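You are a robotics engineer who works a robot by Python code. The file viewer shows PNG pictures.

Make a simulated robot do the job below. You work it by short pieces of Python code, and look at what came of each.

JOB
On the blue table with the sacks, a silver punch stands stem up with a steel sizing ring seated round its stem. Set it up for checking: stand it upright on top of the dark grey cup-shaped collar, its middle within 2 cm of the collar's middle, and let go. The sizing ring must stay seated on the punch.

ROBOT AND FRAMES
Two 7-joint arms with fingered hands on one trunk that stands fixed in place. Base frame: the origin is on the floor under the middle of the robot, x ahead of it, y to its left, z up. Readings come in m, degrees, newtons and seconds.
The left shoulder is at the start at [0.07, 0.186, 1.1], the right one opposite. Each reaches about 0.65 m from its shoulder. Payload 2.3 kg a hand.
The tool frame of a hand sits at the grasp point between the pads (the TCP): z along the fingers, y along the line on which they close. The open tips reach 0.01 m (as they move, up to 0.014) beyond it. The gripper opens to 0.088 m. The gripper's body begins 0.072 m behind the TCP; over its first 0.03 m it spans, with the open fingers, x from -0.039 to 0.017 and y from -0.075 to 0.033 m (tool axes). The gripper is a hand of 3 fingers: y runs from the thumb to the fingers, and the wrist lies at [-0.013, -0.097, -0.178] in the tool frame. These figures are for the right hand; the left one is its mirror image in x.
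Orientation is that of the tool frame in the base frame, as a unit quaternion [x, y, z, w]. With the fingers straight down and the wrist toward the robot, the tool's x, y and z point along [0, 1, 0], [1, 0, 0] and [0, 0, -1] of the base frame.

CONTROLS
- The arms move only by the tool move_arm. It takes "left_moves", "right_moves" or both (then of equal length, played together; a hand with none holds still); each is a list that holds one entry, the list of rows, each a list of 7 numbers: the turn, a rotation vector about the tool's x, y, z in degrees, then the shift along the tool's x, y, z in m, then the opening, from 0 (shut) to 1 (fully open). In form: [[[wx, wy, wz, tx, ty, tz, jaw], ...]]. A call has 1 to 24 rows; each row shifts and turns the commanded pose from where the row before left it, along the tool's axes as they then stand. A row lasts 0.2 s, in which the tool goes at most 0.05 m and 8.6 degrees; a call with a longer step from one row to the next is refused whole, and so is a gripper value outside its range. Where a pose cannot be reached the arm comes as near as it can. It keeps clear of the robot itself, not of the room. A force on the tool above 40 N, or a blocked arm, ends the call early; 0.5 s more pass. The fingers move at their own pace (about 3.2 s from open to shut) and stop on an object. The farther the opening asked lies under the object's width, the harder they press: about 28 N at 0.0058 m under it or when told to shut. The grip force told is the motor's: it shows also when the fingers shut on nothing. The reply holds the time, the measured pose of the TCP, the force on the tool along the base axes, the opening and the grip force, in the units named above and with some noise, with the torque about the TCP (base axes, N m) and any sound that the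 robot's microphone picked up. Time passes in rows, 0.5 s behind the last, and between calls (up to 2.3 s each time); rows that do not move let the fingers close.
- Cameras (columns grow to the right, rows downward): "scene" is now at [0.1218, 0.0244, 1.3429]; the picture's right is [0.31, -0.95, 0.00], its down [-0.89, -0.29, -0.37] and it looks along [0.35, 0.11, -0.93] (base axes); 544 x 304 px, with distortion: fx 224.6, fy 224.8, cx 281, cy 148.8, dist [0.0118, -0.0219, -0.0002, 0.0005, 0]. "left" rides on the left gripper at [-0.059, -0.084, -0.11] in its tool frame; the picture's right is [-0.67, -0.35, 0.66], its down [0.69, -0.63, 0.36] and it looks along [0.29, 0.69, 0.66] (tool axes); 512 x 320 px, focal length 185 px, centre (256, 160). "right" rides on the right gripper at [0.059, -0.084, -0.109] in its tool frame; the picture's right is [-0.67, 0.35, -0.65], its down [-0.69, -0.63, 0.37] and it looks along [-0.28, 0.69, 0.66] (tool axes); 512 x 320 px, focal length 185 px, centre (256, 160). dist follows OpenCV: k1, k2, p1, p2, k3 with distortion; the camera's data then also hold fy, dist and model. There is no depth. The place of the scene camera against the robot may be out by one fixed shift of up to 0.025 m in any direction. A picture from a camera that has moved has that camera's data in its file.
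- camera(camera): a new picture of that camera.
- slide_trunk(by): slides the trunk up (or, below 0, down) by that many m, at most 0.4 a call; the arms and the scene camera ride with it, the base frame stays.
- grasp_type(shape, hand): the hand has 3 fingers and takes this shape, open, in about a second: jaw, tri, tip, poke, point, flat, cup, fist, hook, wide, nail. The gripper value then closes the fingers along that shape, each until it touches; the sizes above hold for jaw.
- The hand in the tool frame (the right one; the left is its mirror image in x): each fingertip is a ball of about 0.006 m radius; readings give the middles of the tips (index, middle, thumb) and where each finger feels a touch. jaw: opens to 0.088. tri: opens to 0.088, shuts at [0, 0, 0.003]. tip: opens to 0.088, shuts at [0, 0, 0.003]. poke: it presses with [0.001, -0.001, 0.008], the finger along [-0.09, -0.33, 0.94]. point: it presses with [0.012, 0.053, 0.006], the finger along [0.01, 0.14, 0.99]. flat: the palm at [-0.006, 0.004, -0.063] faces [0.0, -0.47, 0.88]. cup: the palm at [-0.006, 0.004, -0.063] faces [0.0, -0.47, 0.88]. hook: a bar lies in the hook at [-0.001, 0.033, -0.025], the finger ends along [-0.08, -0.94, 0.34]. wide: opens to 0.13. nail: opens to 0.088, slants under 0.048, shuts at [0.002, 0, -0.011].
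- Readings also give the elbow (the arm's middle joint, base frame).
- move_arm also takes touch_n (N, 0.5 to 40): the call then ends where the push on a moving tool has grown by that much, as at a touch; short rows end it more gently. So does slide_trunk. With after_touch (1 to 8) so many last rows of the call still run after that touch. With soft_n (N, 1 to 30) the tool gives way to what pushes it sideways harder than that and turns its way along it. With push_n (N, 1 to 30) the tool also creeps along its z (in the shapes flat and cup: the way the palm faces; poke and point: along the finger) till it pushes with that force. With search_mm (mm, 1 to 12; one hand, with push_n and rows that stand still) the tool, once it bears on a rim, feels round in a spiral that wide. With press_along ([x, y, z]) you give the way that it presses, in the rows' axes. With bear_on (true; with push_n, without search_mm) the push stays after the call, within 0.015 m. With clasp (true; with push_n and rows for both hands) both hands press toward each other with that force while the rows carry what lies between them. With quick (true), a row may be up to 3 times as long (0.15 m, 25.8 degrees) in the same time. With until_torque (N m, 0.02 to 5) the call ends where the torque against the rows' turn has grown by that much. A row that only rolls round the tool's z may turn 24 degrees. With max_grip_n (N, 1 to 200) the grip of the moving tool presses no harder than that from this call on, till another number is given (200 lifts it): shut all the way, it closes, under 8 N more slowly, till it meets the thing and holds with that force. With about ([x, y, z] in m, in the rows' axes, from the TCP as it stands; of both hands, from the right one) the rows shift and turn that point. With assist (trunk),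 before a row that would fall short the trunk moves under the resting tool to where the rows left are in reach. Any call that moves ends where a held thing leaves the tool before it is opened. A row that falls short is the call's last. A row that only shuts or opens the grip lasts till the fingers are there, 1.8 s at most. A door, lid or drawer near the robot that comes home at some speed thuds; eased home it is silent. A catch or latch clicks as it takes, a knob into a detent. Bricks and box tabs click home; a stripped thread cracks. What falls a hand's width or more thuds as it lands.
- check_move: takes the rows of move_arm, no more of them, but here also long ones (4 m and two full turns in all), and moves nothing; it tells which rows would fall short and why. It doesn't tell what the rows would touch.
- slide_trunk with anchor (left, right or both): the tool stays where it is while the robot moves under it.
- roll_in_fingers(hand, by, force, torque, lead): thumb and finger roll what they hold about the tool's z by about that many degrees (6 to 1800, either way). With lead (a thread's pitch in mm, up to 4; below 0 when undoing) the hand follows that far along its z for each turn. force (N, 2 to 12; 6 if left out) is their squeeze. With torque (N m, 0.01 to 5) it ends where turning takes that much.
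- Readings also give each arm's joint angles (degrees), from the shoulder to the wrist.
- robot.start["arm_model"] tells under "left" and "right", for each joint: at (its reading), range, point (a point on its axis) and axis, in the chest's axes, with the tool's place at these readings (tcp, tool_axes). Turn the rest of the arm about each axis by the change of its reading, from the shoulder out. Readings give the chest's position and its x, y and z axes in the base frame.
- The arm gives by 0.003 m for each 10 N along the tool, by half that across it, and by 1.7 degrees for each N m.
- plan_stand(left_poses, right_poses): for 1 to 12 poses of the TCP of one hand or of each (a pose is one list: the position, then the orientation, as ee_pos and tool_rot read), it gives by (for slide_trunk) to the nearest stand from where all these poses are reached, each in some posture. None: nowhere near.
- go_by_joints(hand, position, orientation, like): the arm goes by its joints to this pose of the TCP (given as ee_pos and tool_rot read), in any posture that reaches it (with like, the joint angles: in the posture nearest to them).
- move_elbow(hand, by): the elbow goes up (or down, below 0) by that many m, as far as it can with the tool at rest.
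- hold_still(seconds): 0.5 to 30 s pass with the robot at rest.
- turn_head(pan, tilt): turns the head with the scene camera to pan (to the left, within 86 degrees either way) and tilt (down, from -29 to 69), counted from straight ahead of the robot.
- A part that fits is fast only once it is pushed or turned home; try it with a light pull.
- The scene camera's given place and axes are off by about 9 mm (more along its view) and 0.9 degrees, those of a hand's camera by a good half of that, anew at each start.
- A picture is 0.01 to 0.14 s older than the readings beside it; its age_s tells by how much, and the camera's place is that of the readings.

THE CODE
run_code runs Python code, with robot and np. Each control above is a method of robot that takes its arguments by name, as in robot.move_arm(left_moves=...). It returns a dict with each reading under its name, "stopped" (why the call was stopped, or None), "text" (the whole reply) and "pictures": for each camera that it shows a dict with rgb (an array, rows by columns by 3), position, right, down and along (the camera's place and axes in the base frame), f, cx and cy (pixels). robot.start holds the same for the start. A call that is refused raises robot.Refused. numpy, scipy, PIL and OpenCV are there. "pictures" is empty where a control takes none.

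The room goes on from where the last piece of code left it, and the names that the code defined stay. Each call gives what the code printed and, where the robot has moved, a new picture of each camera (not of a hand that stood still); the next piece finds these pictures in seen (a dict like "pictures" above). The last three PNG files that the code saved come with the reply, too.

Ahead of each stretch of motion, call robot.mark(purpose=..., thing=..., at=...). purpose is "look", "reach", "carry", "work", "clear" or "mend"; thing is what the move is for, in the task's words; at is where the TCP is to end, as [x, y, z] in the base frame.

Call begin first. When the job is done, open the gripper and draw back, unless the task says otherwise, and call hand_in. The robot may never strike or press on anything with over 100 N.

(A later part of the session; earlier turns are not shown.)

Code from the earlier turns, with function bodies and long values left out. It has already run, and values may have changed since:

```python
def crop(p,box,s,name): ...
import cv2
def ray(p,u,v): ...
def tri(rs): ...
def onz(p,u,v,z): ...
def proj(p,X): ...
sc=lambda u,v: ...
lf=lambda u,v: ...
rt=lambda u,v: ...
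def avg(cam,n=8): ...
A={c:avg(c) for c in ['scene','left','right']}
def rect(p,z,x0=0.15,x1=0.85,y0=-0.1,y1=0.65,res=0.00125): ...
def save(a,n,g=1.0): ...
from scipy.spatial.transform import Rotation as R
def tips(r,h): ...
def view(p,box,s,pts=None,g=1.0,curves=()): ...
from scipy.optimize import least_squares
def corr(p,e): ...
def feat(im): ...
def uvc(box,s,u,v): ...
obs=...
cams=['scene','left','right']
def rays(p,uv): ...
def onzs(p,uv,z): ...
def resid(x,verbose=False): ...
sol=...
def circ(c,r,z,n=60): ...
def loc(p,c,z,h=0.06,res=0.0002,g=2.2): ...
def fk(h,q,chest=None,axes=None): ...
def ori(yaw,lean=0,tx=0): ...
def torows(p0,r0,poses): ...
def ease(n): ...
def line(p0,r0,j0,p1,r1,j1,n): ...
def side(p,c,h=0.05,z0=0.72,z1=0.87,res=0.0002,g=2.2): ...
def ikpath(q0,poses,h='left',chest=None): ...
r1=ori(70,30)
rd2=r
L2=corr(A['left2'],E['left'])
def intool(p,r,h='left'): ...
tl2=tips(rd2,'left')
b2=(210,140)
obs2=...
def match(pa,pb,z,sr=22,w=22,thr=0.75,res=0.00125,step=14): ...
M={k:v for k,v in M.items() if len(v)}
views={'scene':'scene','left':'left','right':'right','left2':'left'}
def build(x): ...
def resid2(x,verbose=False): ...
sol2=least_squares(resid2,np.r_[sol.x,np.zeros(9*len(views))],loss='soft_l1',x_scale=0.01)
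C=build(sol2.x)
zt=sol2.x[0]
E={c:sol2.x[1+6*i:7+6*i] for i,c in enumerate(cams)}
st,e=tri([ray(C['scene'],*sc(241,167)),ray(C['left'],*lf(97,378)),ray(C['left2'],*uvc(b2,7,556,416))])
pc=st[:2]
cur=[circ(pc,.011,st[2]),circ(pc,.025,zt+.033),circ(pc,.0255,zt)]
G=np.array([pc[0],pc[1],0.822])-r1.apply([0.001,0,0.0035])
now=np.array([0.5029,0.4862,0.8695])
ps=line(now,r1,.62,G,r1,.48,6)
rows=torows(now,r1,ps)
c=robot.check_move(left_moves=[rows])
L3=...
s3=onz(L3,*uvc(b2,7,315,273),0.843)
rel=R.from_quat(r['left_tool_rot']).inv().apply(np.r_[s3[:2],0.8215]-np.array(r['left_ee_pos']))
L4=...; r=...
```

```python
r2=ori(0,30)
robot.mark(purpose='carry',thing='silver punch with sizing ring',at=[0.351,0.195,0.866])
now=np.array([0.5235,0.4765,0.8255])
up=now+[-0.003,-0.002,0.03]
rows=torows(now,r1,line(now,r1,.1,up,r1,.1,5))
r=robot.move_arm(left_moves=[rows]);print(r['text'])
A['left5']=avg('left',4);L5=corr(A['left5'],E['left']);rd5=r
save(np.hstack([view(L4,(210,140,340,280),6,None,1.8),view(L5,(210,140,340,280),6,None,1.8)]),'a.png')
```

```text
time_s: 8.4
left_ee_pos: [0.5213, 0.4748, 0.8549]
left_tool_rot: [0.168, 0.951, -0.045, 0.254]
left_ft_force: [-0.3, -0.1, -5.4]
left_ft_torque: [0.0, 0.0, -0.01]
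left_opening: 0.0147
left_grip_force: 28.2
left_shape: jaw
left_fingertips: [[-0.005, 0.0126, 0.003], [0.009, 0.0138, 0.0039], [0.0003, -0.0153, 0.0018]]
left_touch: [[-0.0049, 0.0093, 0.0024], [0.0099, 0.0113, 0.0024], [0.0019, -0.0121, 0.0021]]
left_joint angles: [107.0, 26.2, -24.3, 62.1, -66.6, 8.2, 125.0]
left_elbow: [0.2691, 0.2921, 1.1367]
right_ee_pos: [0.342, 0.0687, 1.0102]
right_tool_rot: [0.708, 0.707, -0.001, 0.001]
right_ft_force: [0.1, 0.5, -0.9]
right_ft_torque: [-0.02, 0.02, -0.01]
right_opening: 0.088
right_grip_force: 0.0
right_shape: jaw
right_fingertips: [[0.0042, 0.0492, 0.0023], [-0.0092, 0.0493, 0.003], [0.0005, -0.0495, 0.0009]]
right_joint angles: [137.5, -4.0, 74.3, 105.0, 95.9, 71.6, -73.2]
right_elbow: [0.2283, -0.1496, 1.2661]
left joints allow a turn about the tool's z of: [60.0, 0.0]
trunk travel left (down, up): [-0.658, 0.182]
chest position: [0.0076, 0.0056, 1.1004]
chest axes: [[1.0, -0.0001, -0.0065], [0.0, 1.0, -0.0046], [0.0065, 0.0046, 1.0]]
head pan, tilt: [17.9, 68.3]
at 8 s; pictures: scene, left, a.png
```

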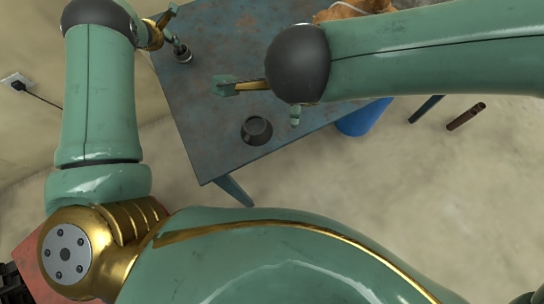

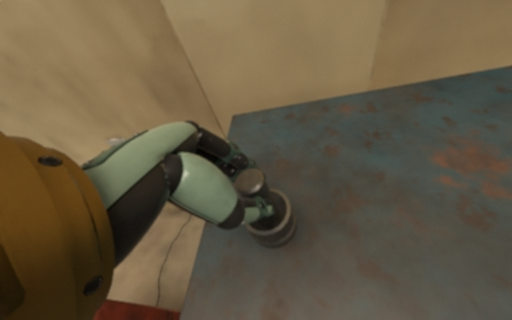

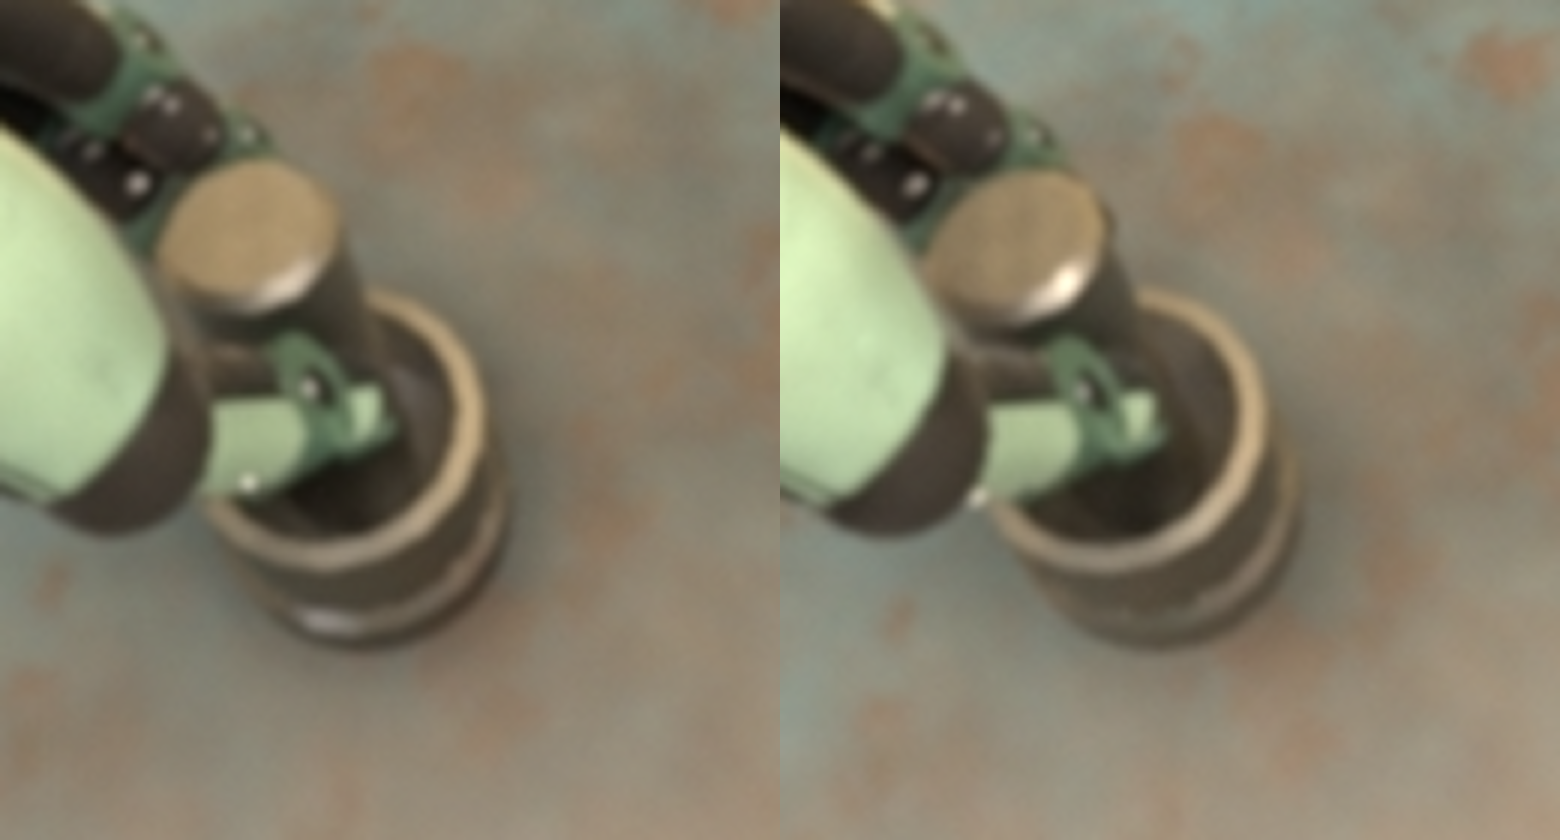

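```python
now=np.array([0.5208,0.4746,0.855])
H=np.array([0.352,0.194,0.884])
ps=line(now,r1,.1,H,r2,.1,16)
ps=[(p+[0,0,0.022*np.sin(np.pi*s)**0.8 if s<0.999 else 0],rr,j) for (p,rr,j),s in zip(ps,ease(16))]
rows=torows(now,r1,ps);print(np.abs(np.array(rows)).max(0))
c=robot.check_move(left_moves=[rows]);print(c['text'])
if c['text'].startswith('every row'):
    r=robot.move_arm(left_moves=[rows]);print(r['text']);rd6=r
    for cname in cams:
        A[cname+'6']=avg(cname,5);C[cname+'6']=corr(A[cname+'6'],E[cname])
    save(view(C['left6'],(210,140,340,280),7,None,1.8),'a.png')
    save(view(C['right6'],(0,90,160,240),6,None,1.8),'b.png')
    save(view(C['scene6'],(200,80,300,160),10,None,1.8),'c.png')
```

```text
[2.4306 0.     4.2098 0.0135 0.0227 0.0105 0.1   ]
every row is in reach
left fingertips at the last pose, as now bent (base frame): [[0.359, 0.184, 0.884], [0.361, 0.197, 0.877], [0.332, 0.19, 0.882]]
time_s: 12.7
left_ee_pos: [0.347, 0.1906, 0.8841]
left_tool_rot: [0.683, 0.683, -0.182, 0.185]
left_ft_force: [-1.0, -0.8, -5.8]
left_ft_torque: [0.01, 0.02, -0.01]
left_opening: 0.0149
left_grip_force: 27.8
left_shape: jaw
left_fingertips: [[-0.005, 0.0126, 0.003], [0.0088, 0.0129, 0.0035], [-0.0005, -0.0153, 0.0016]]
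left_touch: [[-0.0037, 0.0091, 0.0014], [0.0085, 0.0102, 0.004], [0.0004, -0.012, 0.0022]]
left_joint angles: [125.6, -3.4, -34.6, 134.5, -61.5, 72.8, 59.1]
left_elbow: [0.2682, 0.1854, 1.22]
right_ee_pos: [0.3417, 0.0682, 1.0103]
right_tool_rot: [0.708, 0.707, 0.0, 0.0]
right_ft_force: [0.1, -0.6, -0.3]
right_ft_torque: [0.0, -0.01, -0.01]
right_opening: 0.088
right_grip_force: 0.1
right_shape: jaw
right_fingertips: [[0.0042, 0.0492, 0.0023], [-0.0092, 0.0493, 0.003], [0.0005, -0.0495, 0.0009]]
right_joint angles: [137.2, -4.5, 74.3, 104.3, 96.0, 71.7, -73.4]
right_elbow: [0.2289, -0.1459, 1.2627]
left joints allow a turn about the tool's z of: [170.0, -60.0]
trunk travel left (down, up): [-0.658, 0.182]
chest position: [0.0077, 0.002, 1.0998]
chest axes: [[1.0, 0.0, -0.0053], [0.0, 1.0, -0.0023], [0.0053, 0.0023, 1.0]]
head pan, tilt: [17.9, 68.3]
at 13 s; pictures: scene, left, a.png, b.png, c.png
```

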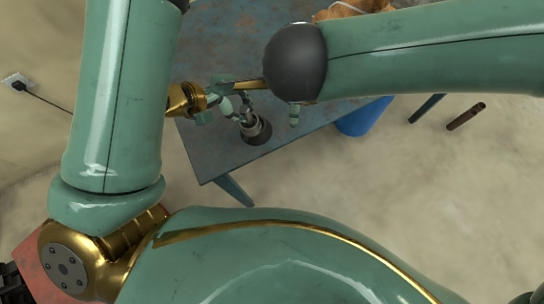

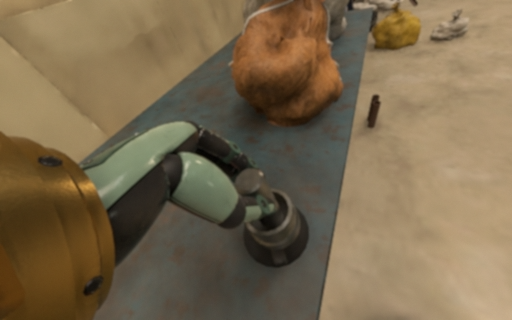

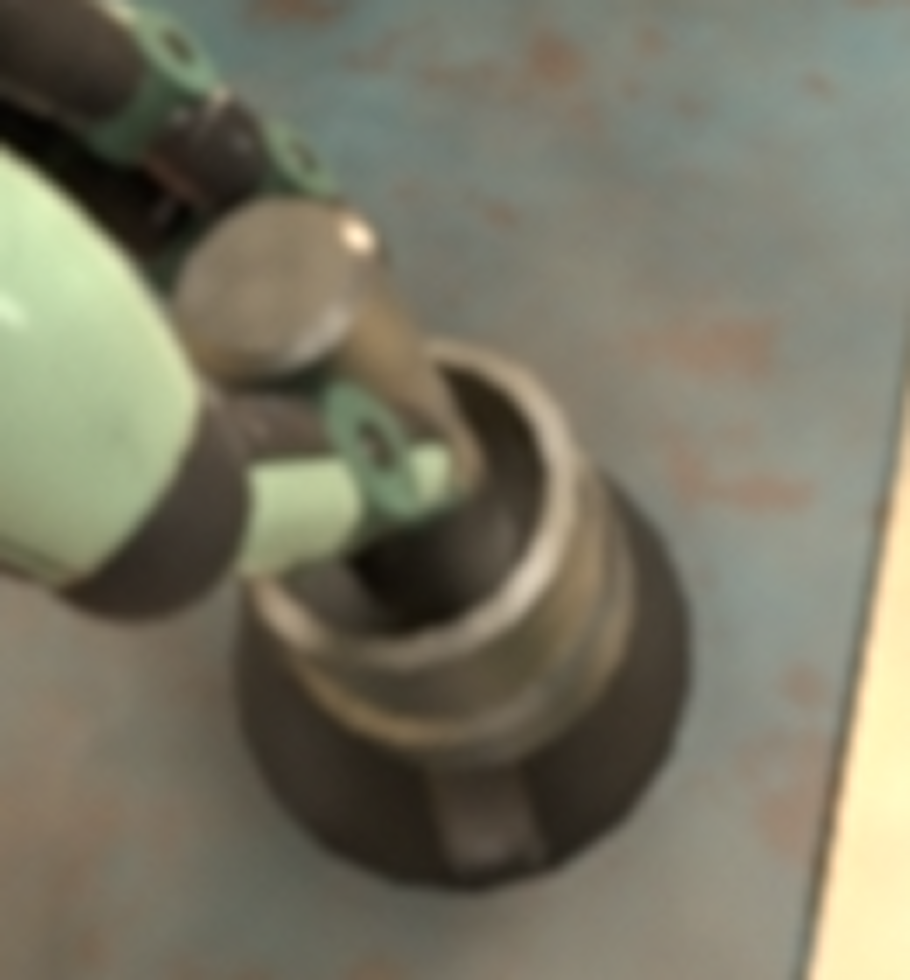

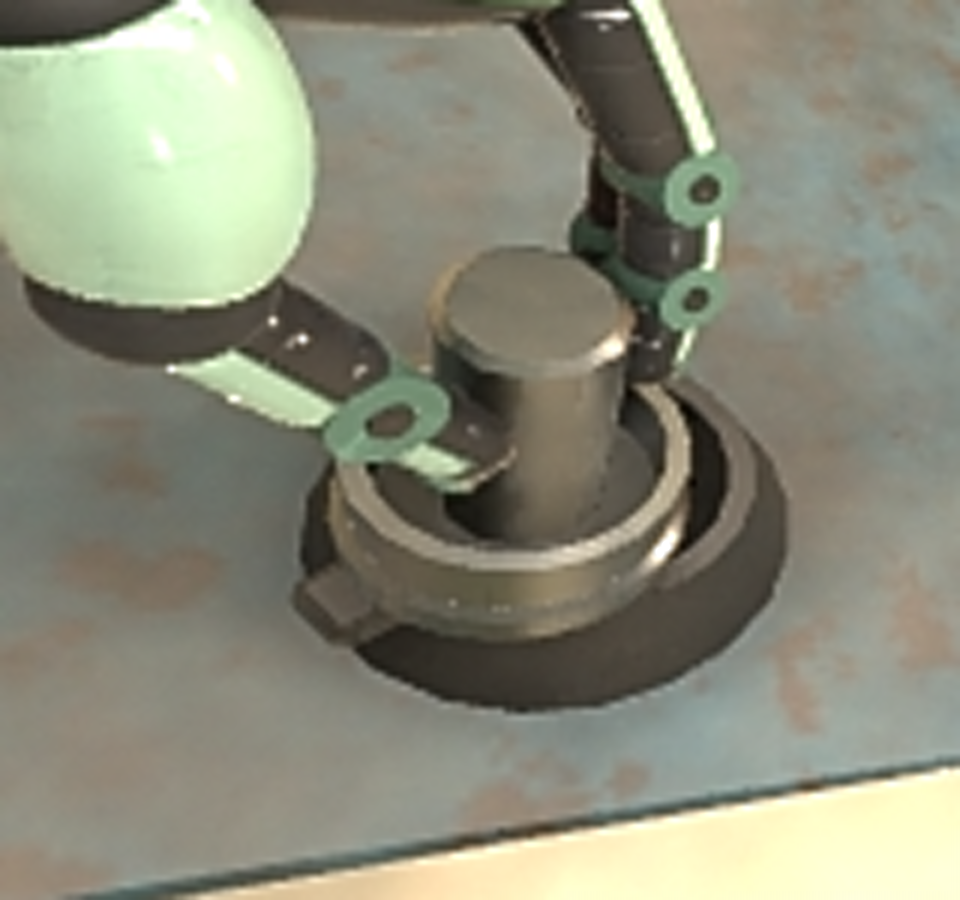

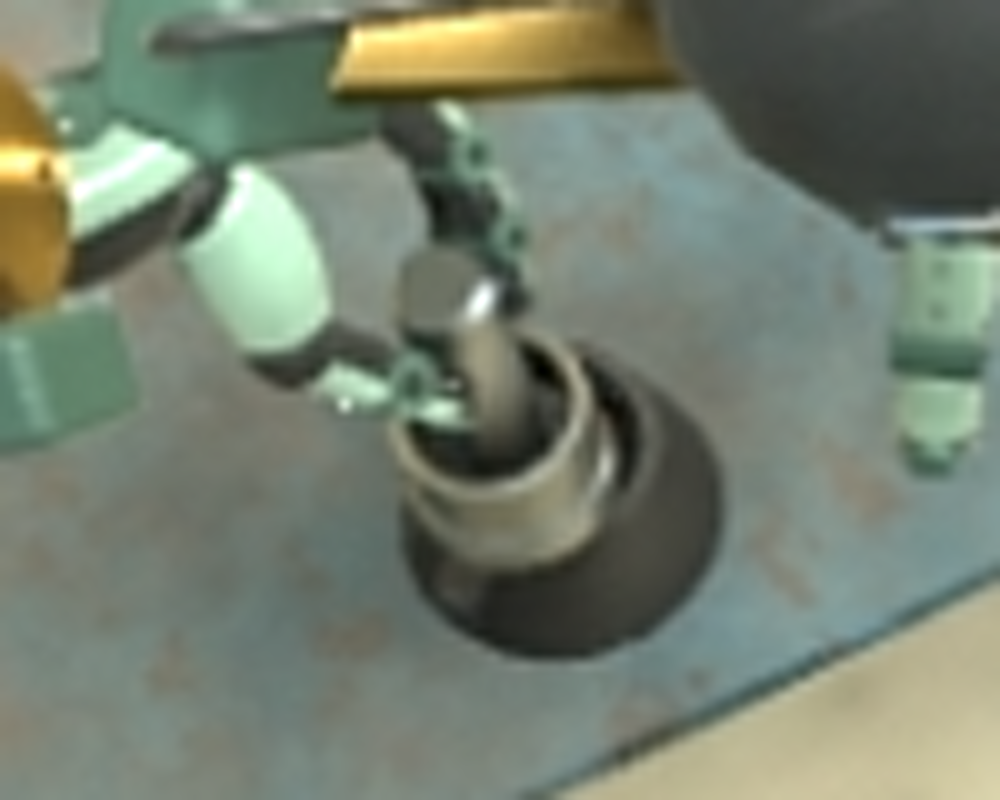

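```python
def match2(pa,pb,z,sr=8,w=16,thr=0.8,res=0.00125,step=12):
    a=rect(pa,z);b=rect(pb,z);fa=feat(a);fb=feat(b);out=[]
    def ok(im):
        g=im.mean(2);return g.std()<8 and g.min()>40 and g.max()<150
    for i in range(w+sr,a.shape[0]-w-sr,step):
        for j in range(w+sr,a.shape[1]-w-sr,step):
            if not ok(a[i-w:i+w+1,j-w:j+w+1]):continue
            m=cv2.matchTemplate(fb[i-w-sr:i+w+sr+1,j-w-sr:j+w+sr+1],fa[i-w:i+w+1,j-w:j+w+1],cv2.TM_CCOEFF_NORMED)
            k,l=np.unravel_index(m.argmax(),m.shape)
            if m.max()<thr or k in(0,2*sr) or l in (0,2*sr):continue
            i2=i+k-sr;j2=j+l-sr
            if not ok(b[i2-w:i2+w+1,j2-w:j2+w+1]):continue
            dk=.5*(m[k-1,l]-m[k+1,l])/(m[k-1,l]-2*m[k,l]+m[k+1,l]);dl=.5*(m[k,l-1]-m[k,l+1])/(m[k,l-1]-2*m[k,l]+m[k,l+1])
            Xa=[0.85-i*res,0.65-j*res,z];Xb=[0.85-(i2+dk)*res,0.65-(j2+dl)*res,z]
            out.append((proj(pa,Xa)[0],proj(pb,Xb)[0]))
    return out
for b in ['scene6','left6','right6']:
    for a in ['scene','right']:
        M[(a,b)]=match2(C[a],C[b],zt)
    views[b]=b[:-1]
M={k:v for k,v in M.items() if len(v)}
print({k:len(v) for k,v in M.items()})
sol3=least_squares(resid2,np.r_[sol2.x,np.zeros(27)],loss='soft_l1',x_scale=0.01)
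resid2(sol3.x,True);print(sol3.x[0],sol3.x[1:19].reshape(3,6),sol3.x[19:].reshape(-1,9))
C=build(sol3.x);zt=sol3.x[0];E={c:sol3.x[1+6*i:7+6*i] for i,c in enumerate(cams)}
ct,e=tri([ray(C['scene'],*sc(623,570)),ray(C['left'],*lf(880,175)),ray(C['right'],*rt(387,677))]);print(ct,e)
bl,br,bs=(210,140),(0,90),(200,80)
print('top',tri([ray(C['scene6'],*uvc(bs,10,446,288)),ray(C['left6'],*uvc(bl,7,279,288)),ray(C['right6'],*uvc(br,6,533,307))]))
cc=ct[:2]
save(np.hstack([loc(C[c],cc,zt) for c in ['scene6','left6','right6']]),'a.png')
save(np.hstack([loc(C[c],cc,zt) for c in cams]),'b.png')
save(np.hstack([loc(C[c],cc,ct[2]) for c in cams]),'c.png')
```

```text
{('scene', 'left'): 243, ('scene', 'right'): 159, ('left', 'right'): 317, ('scene', 'left2'): 197, ('right', 'left2'): 81, ('left', 'left2'): 88, ('scene', 'scene6'): 628, ('right', 'scene6'): 268, ('scene', 'left6'): 82, ('right', 'left6'): 174, ('scene', 'right6'): 256, ('right', 'right6'): 547}
scene left 0.00017607008840950233 0.0004374177691146798
scene right 0.00014328265780177984 0.0002909013510701632
left right 0.0001369965351814273 0.0003864847299686189
scene left2 0.00019279815692016533 0.0006936816287125111
right left2 0.00011721122530861106 0.0001891641862507104
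left left2 0.00032834113773899665 0.0007269835551612895
scene scene6 0.0001565017950054537 0.0008914184232813842
right scene6 0.00015809986185899572 0.0004313308083097287
scene left6 0.000339592150604473 0.0008334221201904387
right left6 0.00018344648889696835 0.0008135534892702204
scene right6 0.0001751750084183351 0.0004910795217828712
right right6 6.732479677022674e-05 0.0002155493107626174
left [-0.4968  0.5231]
left [-0.0144  0.3469]
left [1.3659 0.8084]
right [0.3548 2.535 ]
right [-1.0735  0.6819]
right [  8.3519 -14.5576]
scene [ 1.9084 -2.1125]
scene [ 1.1044 -2.7369]
scene [-9.8479 17.2432]
scene [63.9527 25.7255]
left2 [0.4477 0.3958]
left2 [ 3.7379 -2.7366]
left2 [ -9.6424 -25.4208]
0.92158954553646 [[-0.0922 -0.0472  0.1253 -0.0046 -0.0139  0.0226]
 [-0.0458 -0.0121 -0.0501 -0.0003  0.0021  0.0153]
 [-0.0419 -0.0484 -0.0184 -0.0044  0.0141  0.0091]] [[ 0.0004 -0.0003  0.0005  0.0002 -0.0007 -0.0001  0.0001  0.0217 -0.0003]
 [ 0.0393 -0.0001  0.0569  0.0039 -0.0003  0.0005  0.019  -0.0021  0.0002]
 [-0.      0.0005  0.0004 -0.0028  0.0003  0.0005  0.0003  0.06    0.0005]
 [-0.0007  0.0522 -0.0616 -0.001  -0.0001  0.0001 -0.0668  0.0001 -0.    ]
 [-0.0004  0.0003 -0.0005 -0.0003  0.0005  0.0002 -0.     -0.      0.    ]
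 [-0.0002 -0.0032 -0.     -0.0003  0.0005 -0.0004 -0.      0.     -0.    ]
 [-0.     -0.0008 -0.0005  0.0016 -0.0002 -0.0003  0.      0.      0.    ]]
[0.3151 0.2299 0.945 ] [np.float64(0.0009), np.float64(0.0005), np.float64(0.0005)]
top (array([0.3067, 0.2319, 1.0018]), [np.float64(0.0004), np.float64(0.0006), np.float64(0.0006)])
at 13 s; pictures: a.png, b.png, c.png
```

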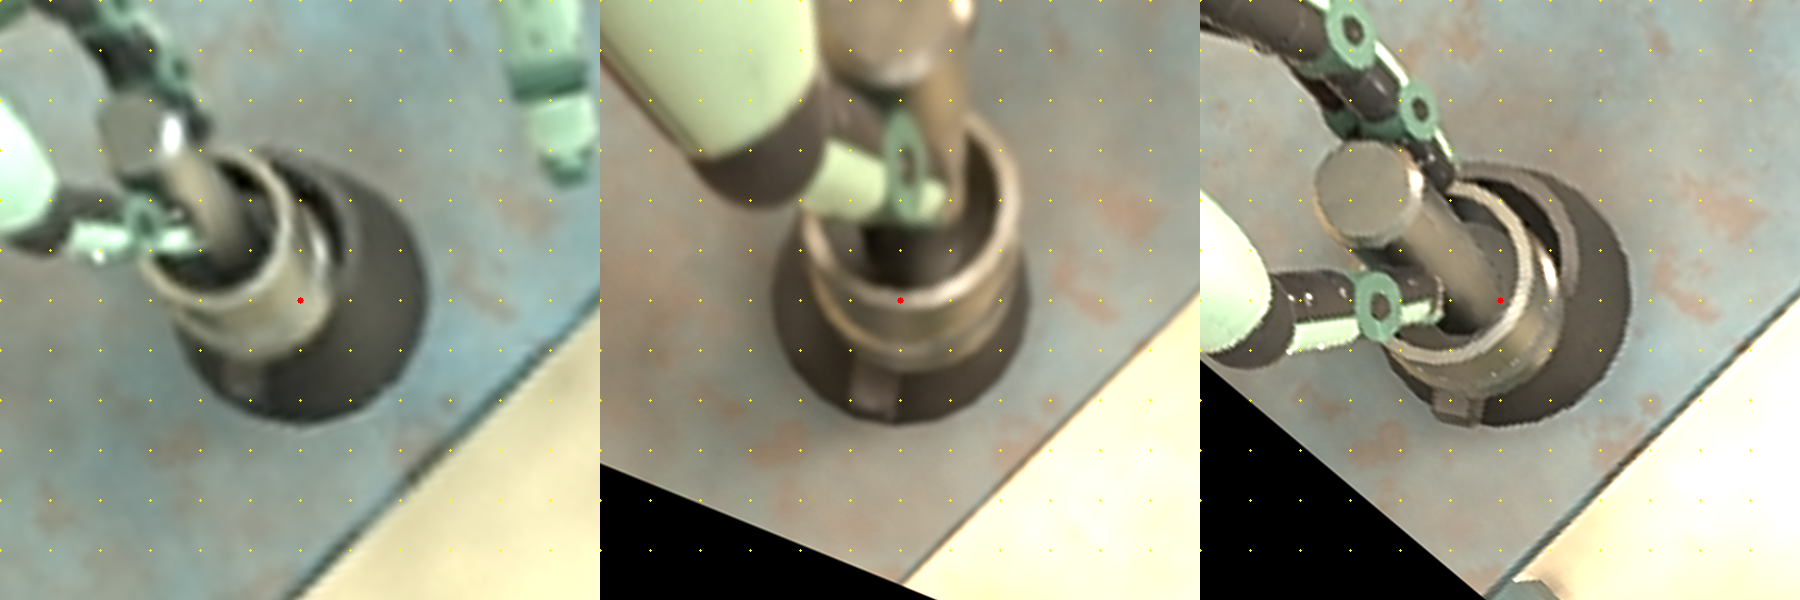

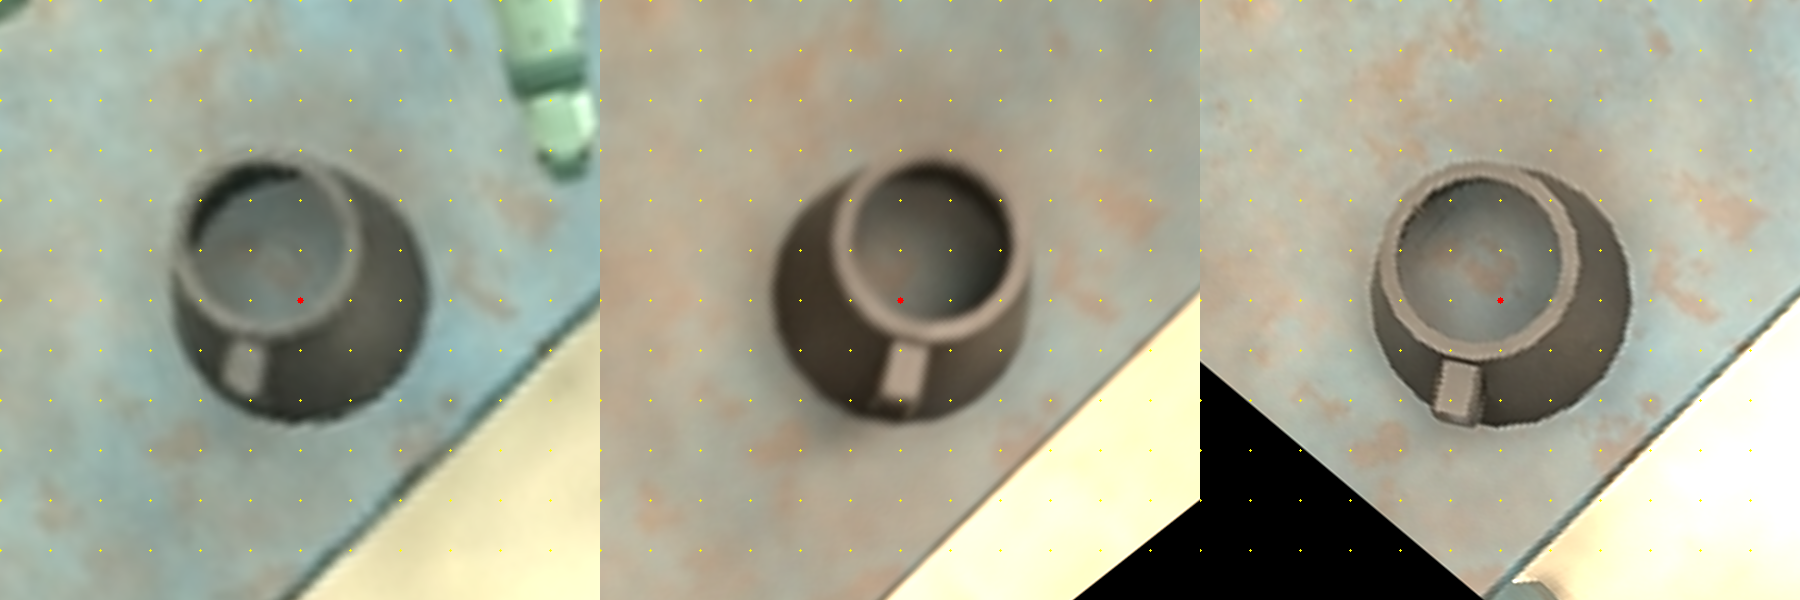

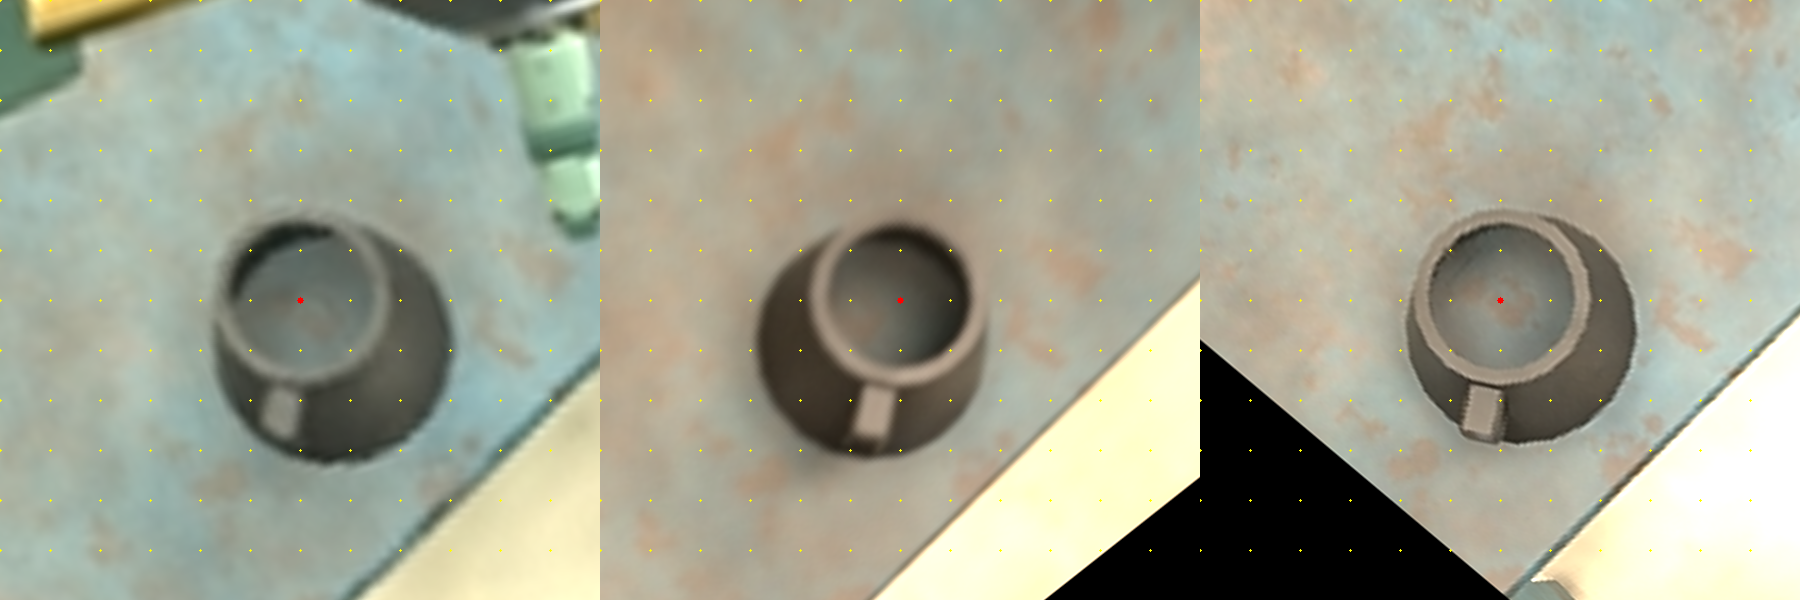

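```python
def rob(e): return e/np.sqrt(1+(e/2.5)**2)**0.7
def resid3(x,verbose=False):
    Cc=build(x);r=[]
    for (a,b),m in M.items():
        m=np.array(m);e=proj(Cc[a],onzs(Cc[b],m[:,1],x[0]))-m[:,0];r+=list(rob(e.ravel()/.2)*0.4)
        if verbose:print(a,b,np.median(np.abs(e)).round(3),e.std().round(3))
    for c,X,uv,s in obs2:
        k=list(views).index(c)
        e=proj(Cc[c],X+x[25+9*k:28+9*k])[0]-uv;r+=list(e/s)
        if verbose:print(c,e)
    for i,c in enumerate(cams):
        s=np.array([.01,.01,.014,.01,.01,.01]) if c=='scene' else np.array([.004,.004,.008,.006,.006,.006])
        r+=list(x[1+6*i:7+6*i]/s)
    r+=list((x[19:].reshape(-1,9)/np.array([.0007]*3+[.0015]*3+[.0008]*3)).ravel())
    return np.array(r)
sol3=least_squares(resid3,np.r_[sol2.x,np.zeros(27)],x_scale=0.01)
resid3(sol3.x,True);print(sol3.x[0],sol3.x[1:19].reshape(3,6),sol3.x[19:].reshape(-1,9))
C=build(sol3.x);zt=sol3.x[0];E={c:sol3.x[1+6*i:7+6*i] for i,c in enumerate(cams)}
ct,e=tri([ray(C['scene'],*sc(623,570)),ray(C['left'],*lf(880,175)),ray(C['right'],*rt(387,677))]);print(ct,e)
print('top',tri([ray(C['scene6'],*uvc(bs,10,446,288)),ray(C['left6'],*uvc(bl,7,279,288)),ray(C['right6'],*uvc(br,6,533,307))]))
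print('top0',tri([ray(C['scene'],*sc(241,167)),ray(C['left'],*lf(97,378)),ray(C['left2'],*uvc(b2,7,556,416))]))
cc=ct[:2]
save(np.hstack([loc(C[c],cc,zt) for c in ['scene6','left6','right6']]),'a.png')
save(np.hstack([loc(C[c],cc,zt) for c in cams]),'b.png')
save(np.hstack([loc(C[c],cc,ct[2]) for c in cams]),'c.png')
```

```text
scene left 0.093 0.209
scene right 0.066 0.134
left right 0.08 0.174
scene left2 0.083 0.321
right left2 0.078 0.151
left left2 0.154 0.263
scene scene6 0.08 0.503
right scene6 0.106 0.324
scene left6 0.148 0.472
right left6 0.13 0.612
scene right6 0.078 0.286
right right6 0.045 0.168
left [-0.4176  0.2133]
left [ 0.0923 -0.1633]
left [-0.9217 -0.3009]
right [0.3328 0.9075]
right [-0.4789 -0.02  ]
right [ 0.8708 -3.1262]
scene [-1.042  -0.2959]
scene [ 0.3826 -0.4986]
scene [-0.5233  0.3271]
scene [-0.2653  0.5985]
left2 [-0.0836  0.2401]
left2 [ 0.538  -0.0538]
left2 [-0.3381 -0.8646]
0.7606162146282691 [[-0.0039  0.0009  0.0185 -0.0036 -0.0154  0.01  ]
 [ 0.0015  0.0012 -0.0077 -0.0026 -0.0045  0.0048]
 [-0.0007 -0.0043  0.0126  0.0032  0.0115  0.0003]] [[ 0.0004 -0.0001  0.0003 -0.0001 -0.0006 -0.0001  0.0004 -0.0005 -0.0003]
 [-0.0006 -0.0007 -0.0001  0.0004  0.0005  0.0006 -0.0004 -0.0005 -0.0005]
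 [-0.0001  0.0007  0.0003 -0.002   0.0007  0.0004 -0.0003  0.0005  0.0005]
 [ 0.0005 -0.0001  0.0003 -0.0008 -0.0003 -0.0007 -0.0004  0.0004  0.0003]
 [-0.0004  0.0001 -0.0003 -0.      0.0003  0.0003  0.      0.     -0.    ]
 [ 0.0001  0.0008 -0.0003  0.0002 -0.0006  0.0004 -0.      0.     -0.    ]
 [ 0.     -0.0008 -0.0002  0.0022  0.0001 -0.0004  0.      0.      0.    ]]
[0.3635 0.19   0.8015] [np.float64(0.0015), np.float64(0.001), np.float64(0.0009)]
top (array([0.3483, 0.1933, 0.9016]), [np.float64(0.0007), np.float64(0.0009), np.float64(0.0011)])
top0 (array([0.5239, 0.4746, 0.8415]), [np.float64(0.0008), np.float64(0.001), np.float64(0.0002)])
at 13 s; pictures: a.png, b.png, c.png
```

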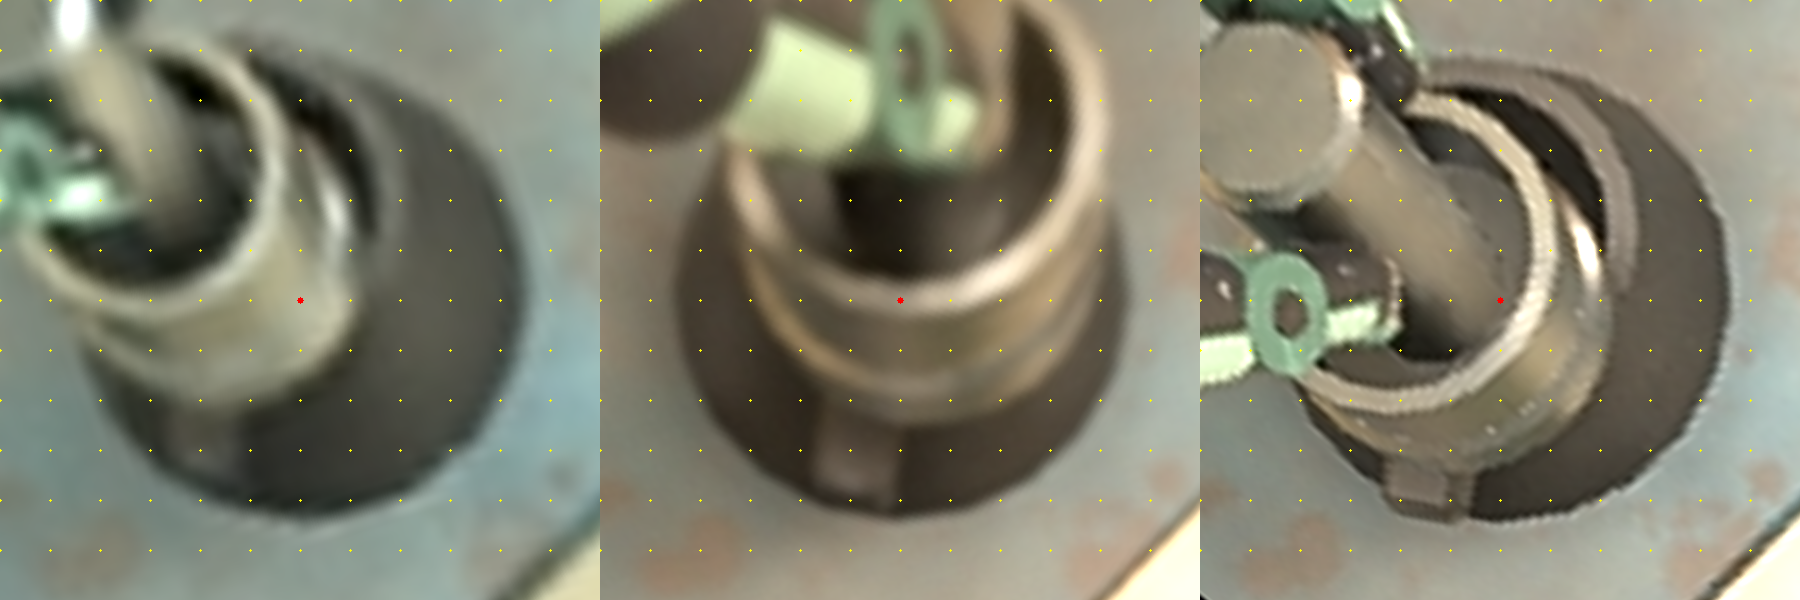

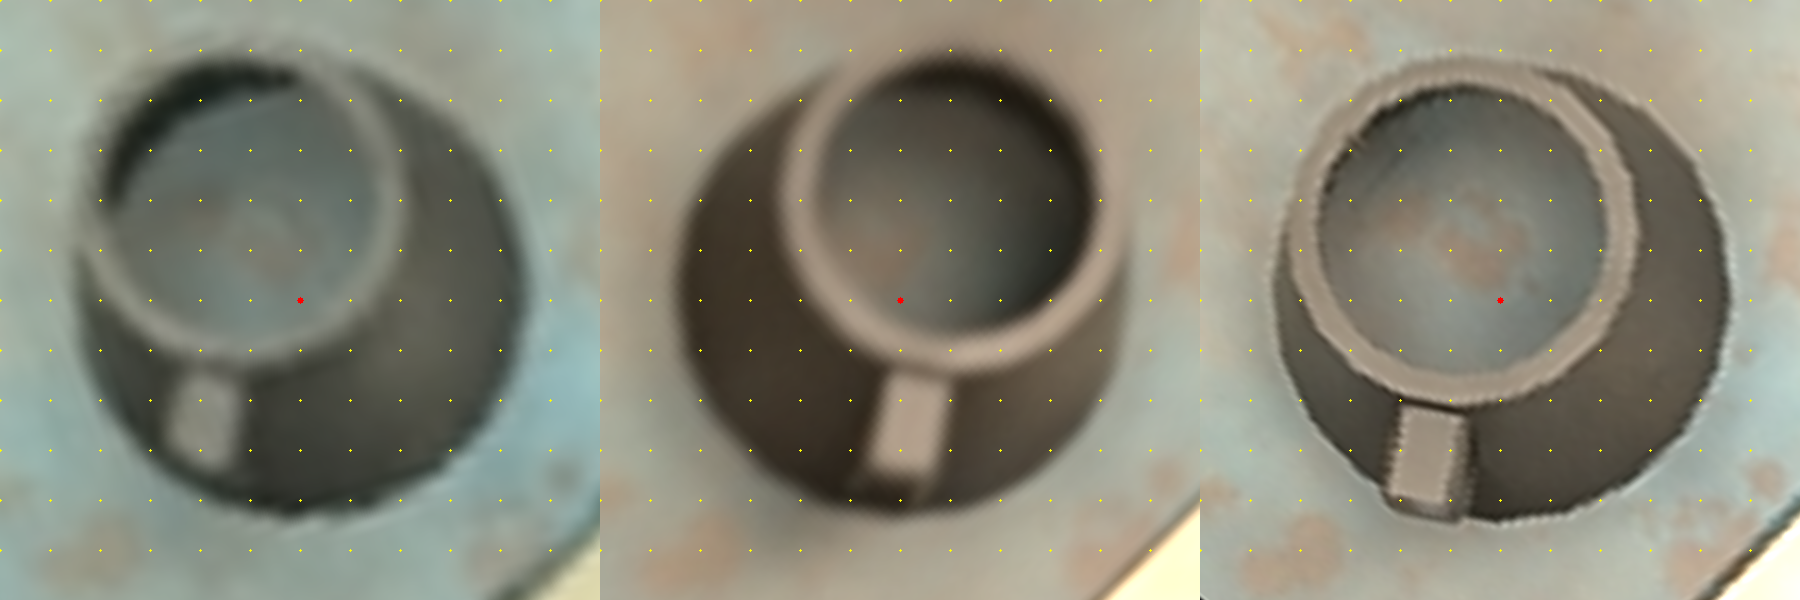

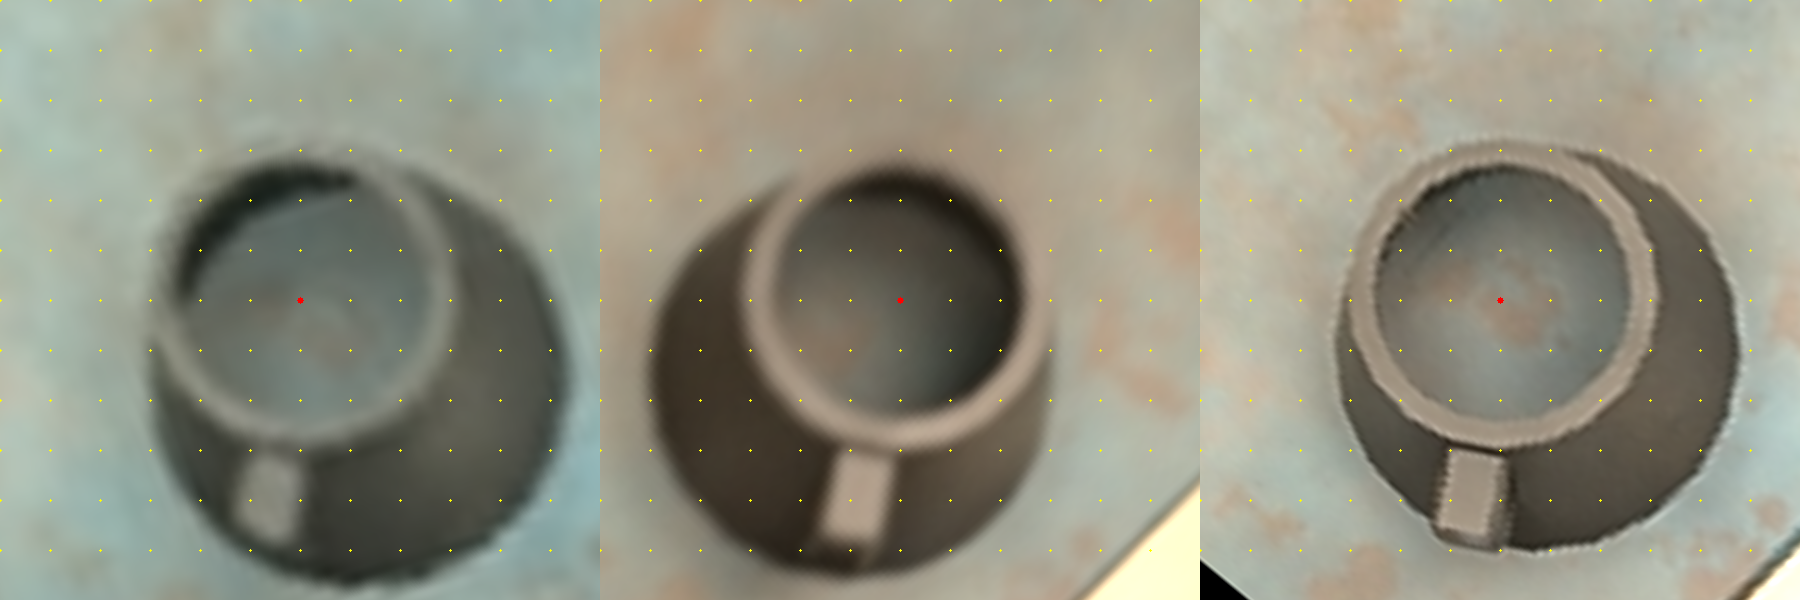

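```python
cc0=cc.copy()
def fromloc(pts,k,c=cc0,z=None,h=.06,res=.0002):
    z=zt if z is None else z
    n=int(round(2*h/res))
    return np.array([[c[0]+h-v*res,c[1]+h-(u-n*k)*res,z] for u,v in pts])
foot={'scene6':fromloc([(360,300),(345,345),(300,392),(230,410),(170,400),(345,200)],0),
'left6':fromloc([(1118,240),(1100,325),(1050,388),(980,420),(920,426),(850,410),(800,372)],1),
'right6':fromloc([(1613,310),(1600,375),(1560,432),(1500,465),(1440,473),(1375,455),(1598,235)],2)}
ring={'scene6':fromloc([(275,175),(255,245),(200,292),(140,302),(70,280),(35,240),(255,105),(200,58)],0),
'left6':fromloc([(1090,110),(1070,200),(1000,275),(910,297),(830,280),(765,225),(738,165),(1065,30)],1),
'right6':fromloc([(1545,260),(1525,330),(1470,388),(1400,404),(1330,388),(1530,190),(1480,128),(1430,104)],2)}
tops={'scene6':uvc(bs,10,446,288),'left6':uvc(bl,7,279,288),'right6':uvc(br,6,533,309)}
def axis(x): a=np.array([x[3],x[4],1]);return a/np.linalg.norm(a)
def radial(p,X,c,n):
    o=p['position'];d=X-o;Y=o+d*(((c-o)@n)/(d@n))[:,None];return np.linalg.norm(Y-c,axis=1)
def fitp(foot,ring,tops,x0):
    def f(x):
        n=axis(x);c=x[:3];r=[]
        for v,X in foot.items(): r+=list((radial(C[v],X,c,n)-x[5])/.0005)
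        for v,X in ring.items(): r+=list((radial(C[v],X,c+n*x[6]+[x[8],x[9],0],n)-x[7])/.0005)
        for v,uv in tops.items():
            o,d=ray(C[v],*uv);r+=list(np.cross(c+n*0.081-o,d)/.0006)
        r+=[x[8]/.001,x[9]/.001]
        return np.array(r)
    s=least_squares(f,x0,x_scale=.01);return s
s=fitp(foot,ring,tops,[.348,.188,.82,0,0.05,.0255,.033,.023,0,0]);xp=s.x
print(xp,np.degrees(np.arctan(xp[3:5])),s.fun.std())
def circ3(c,n,r,m=60):
    a=np.cross(n,[1,0,0]);a/=np.linalg.norm(a);b=np.cross(n,a);t=np.linspace(0,2*np.pi,m,endpoint=False)[:,None];return c+r*(a*np.cos(t)+b*np.sin(t))
cc=np.array([0.365,0.1898]);zc=0.80
def model(x):
    n=axis(x);c=x[:3];return [circ3(c,n,x[5]),circ3(c+n*x[6]+[x[8],x[9],0],n,x[7]),circ3(c+n*.081,n,.0112),circ(cc,.0455,zt),circ(cc,.0255,zc),circ(cc,.0305,zc)]
save(view(C['left6'],(210,140,340,280),7,None,1.8,model(xp)),'a.png')
save(view(C['right6'],(30,115,150,220),8,None,1.8,model(xp)),'b.png')
save(view(C['scene6'],(220,90,290,160),12,None,1.8,model(xp)),'c.png')
```

```text
[0.3432 0.1855 0.8234 0.0458 0.0882 0.026  0.0309 0.0221 0.0006 0.0008] [2.6201 5.0387] 1.1850287109732554
at 13 s; pictures: a.png, b.png, c.png
```

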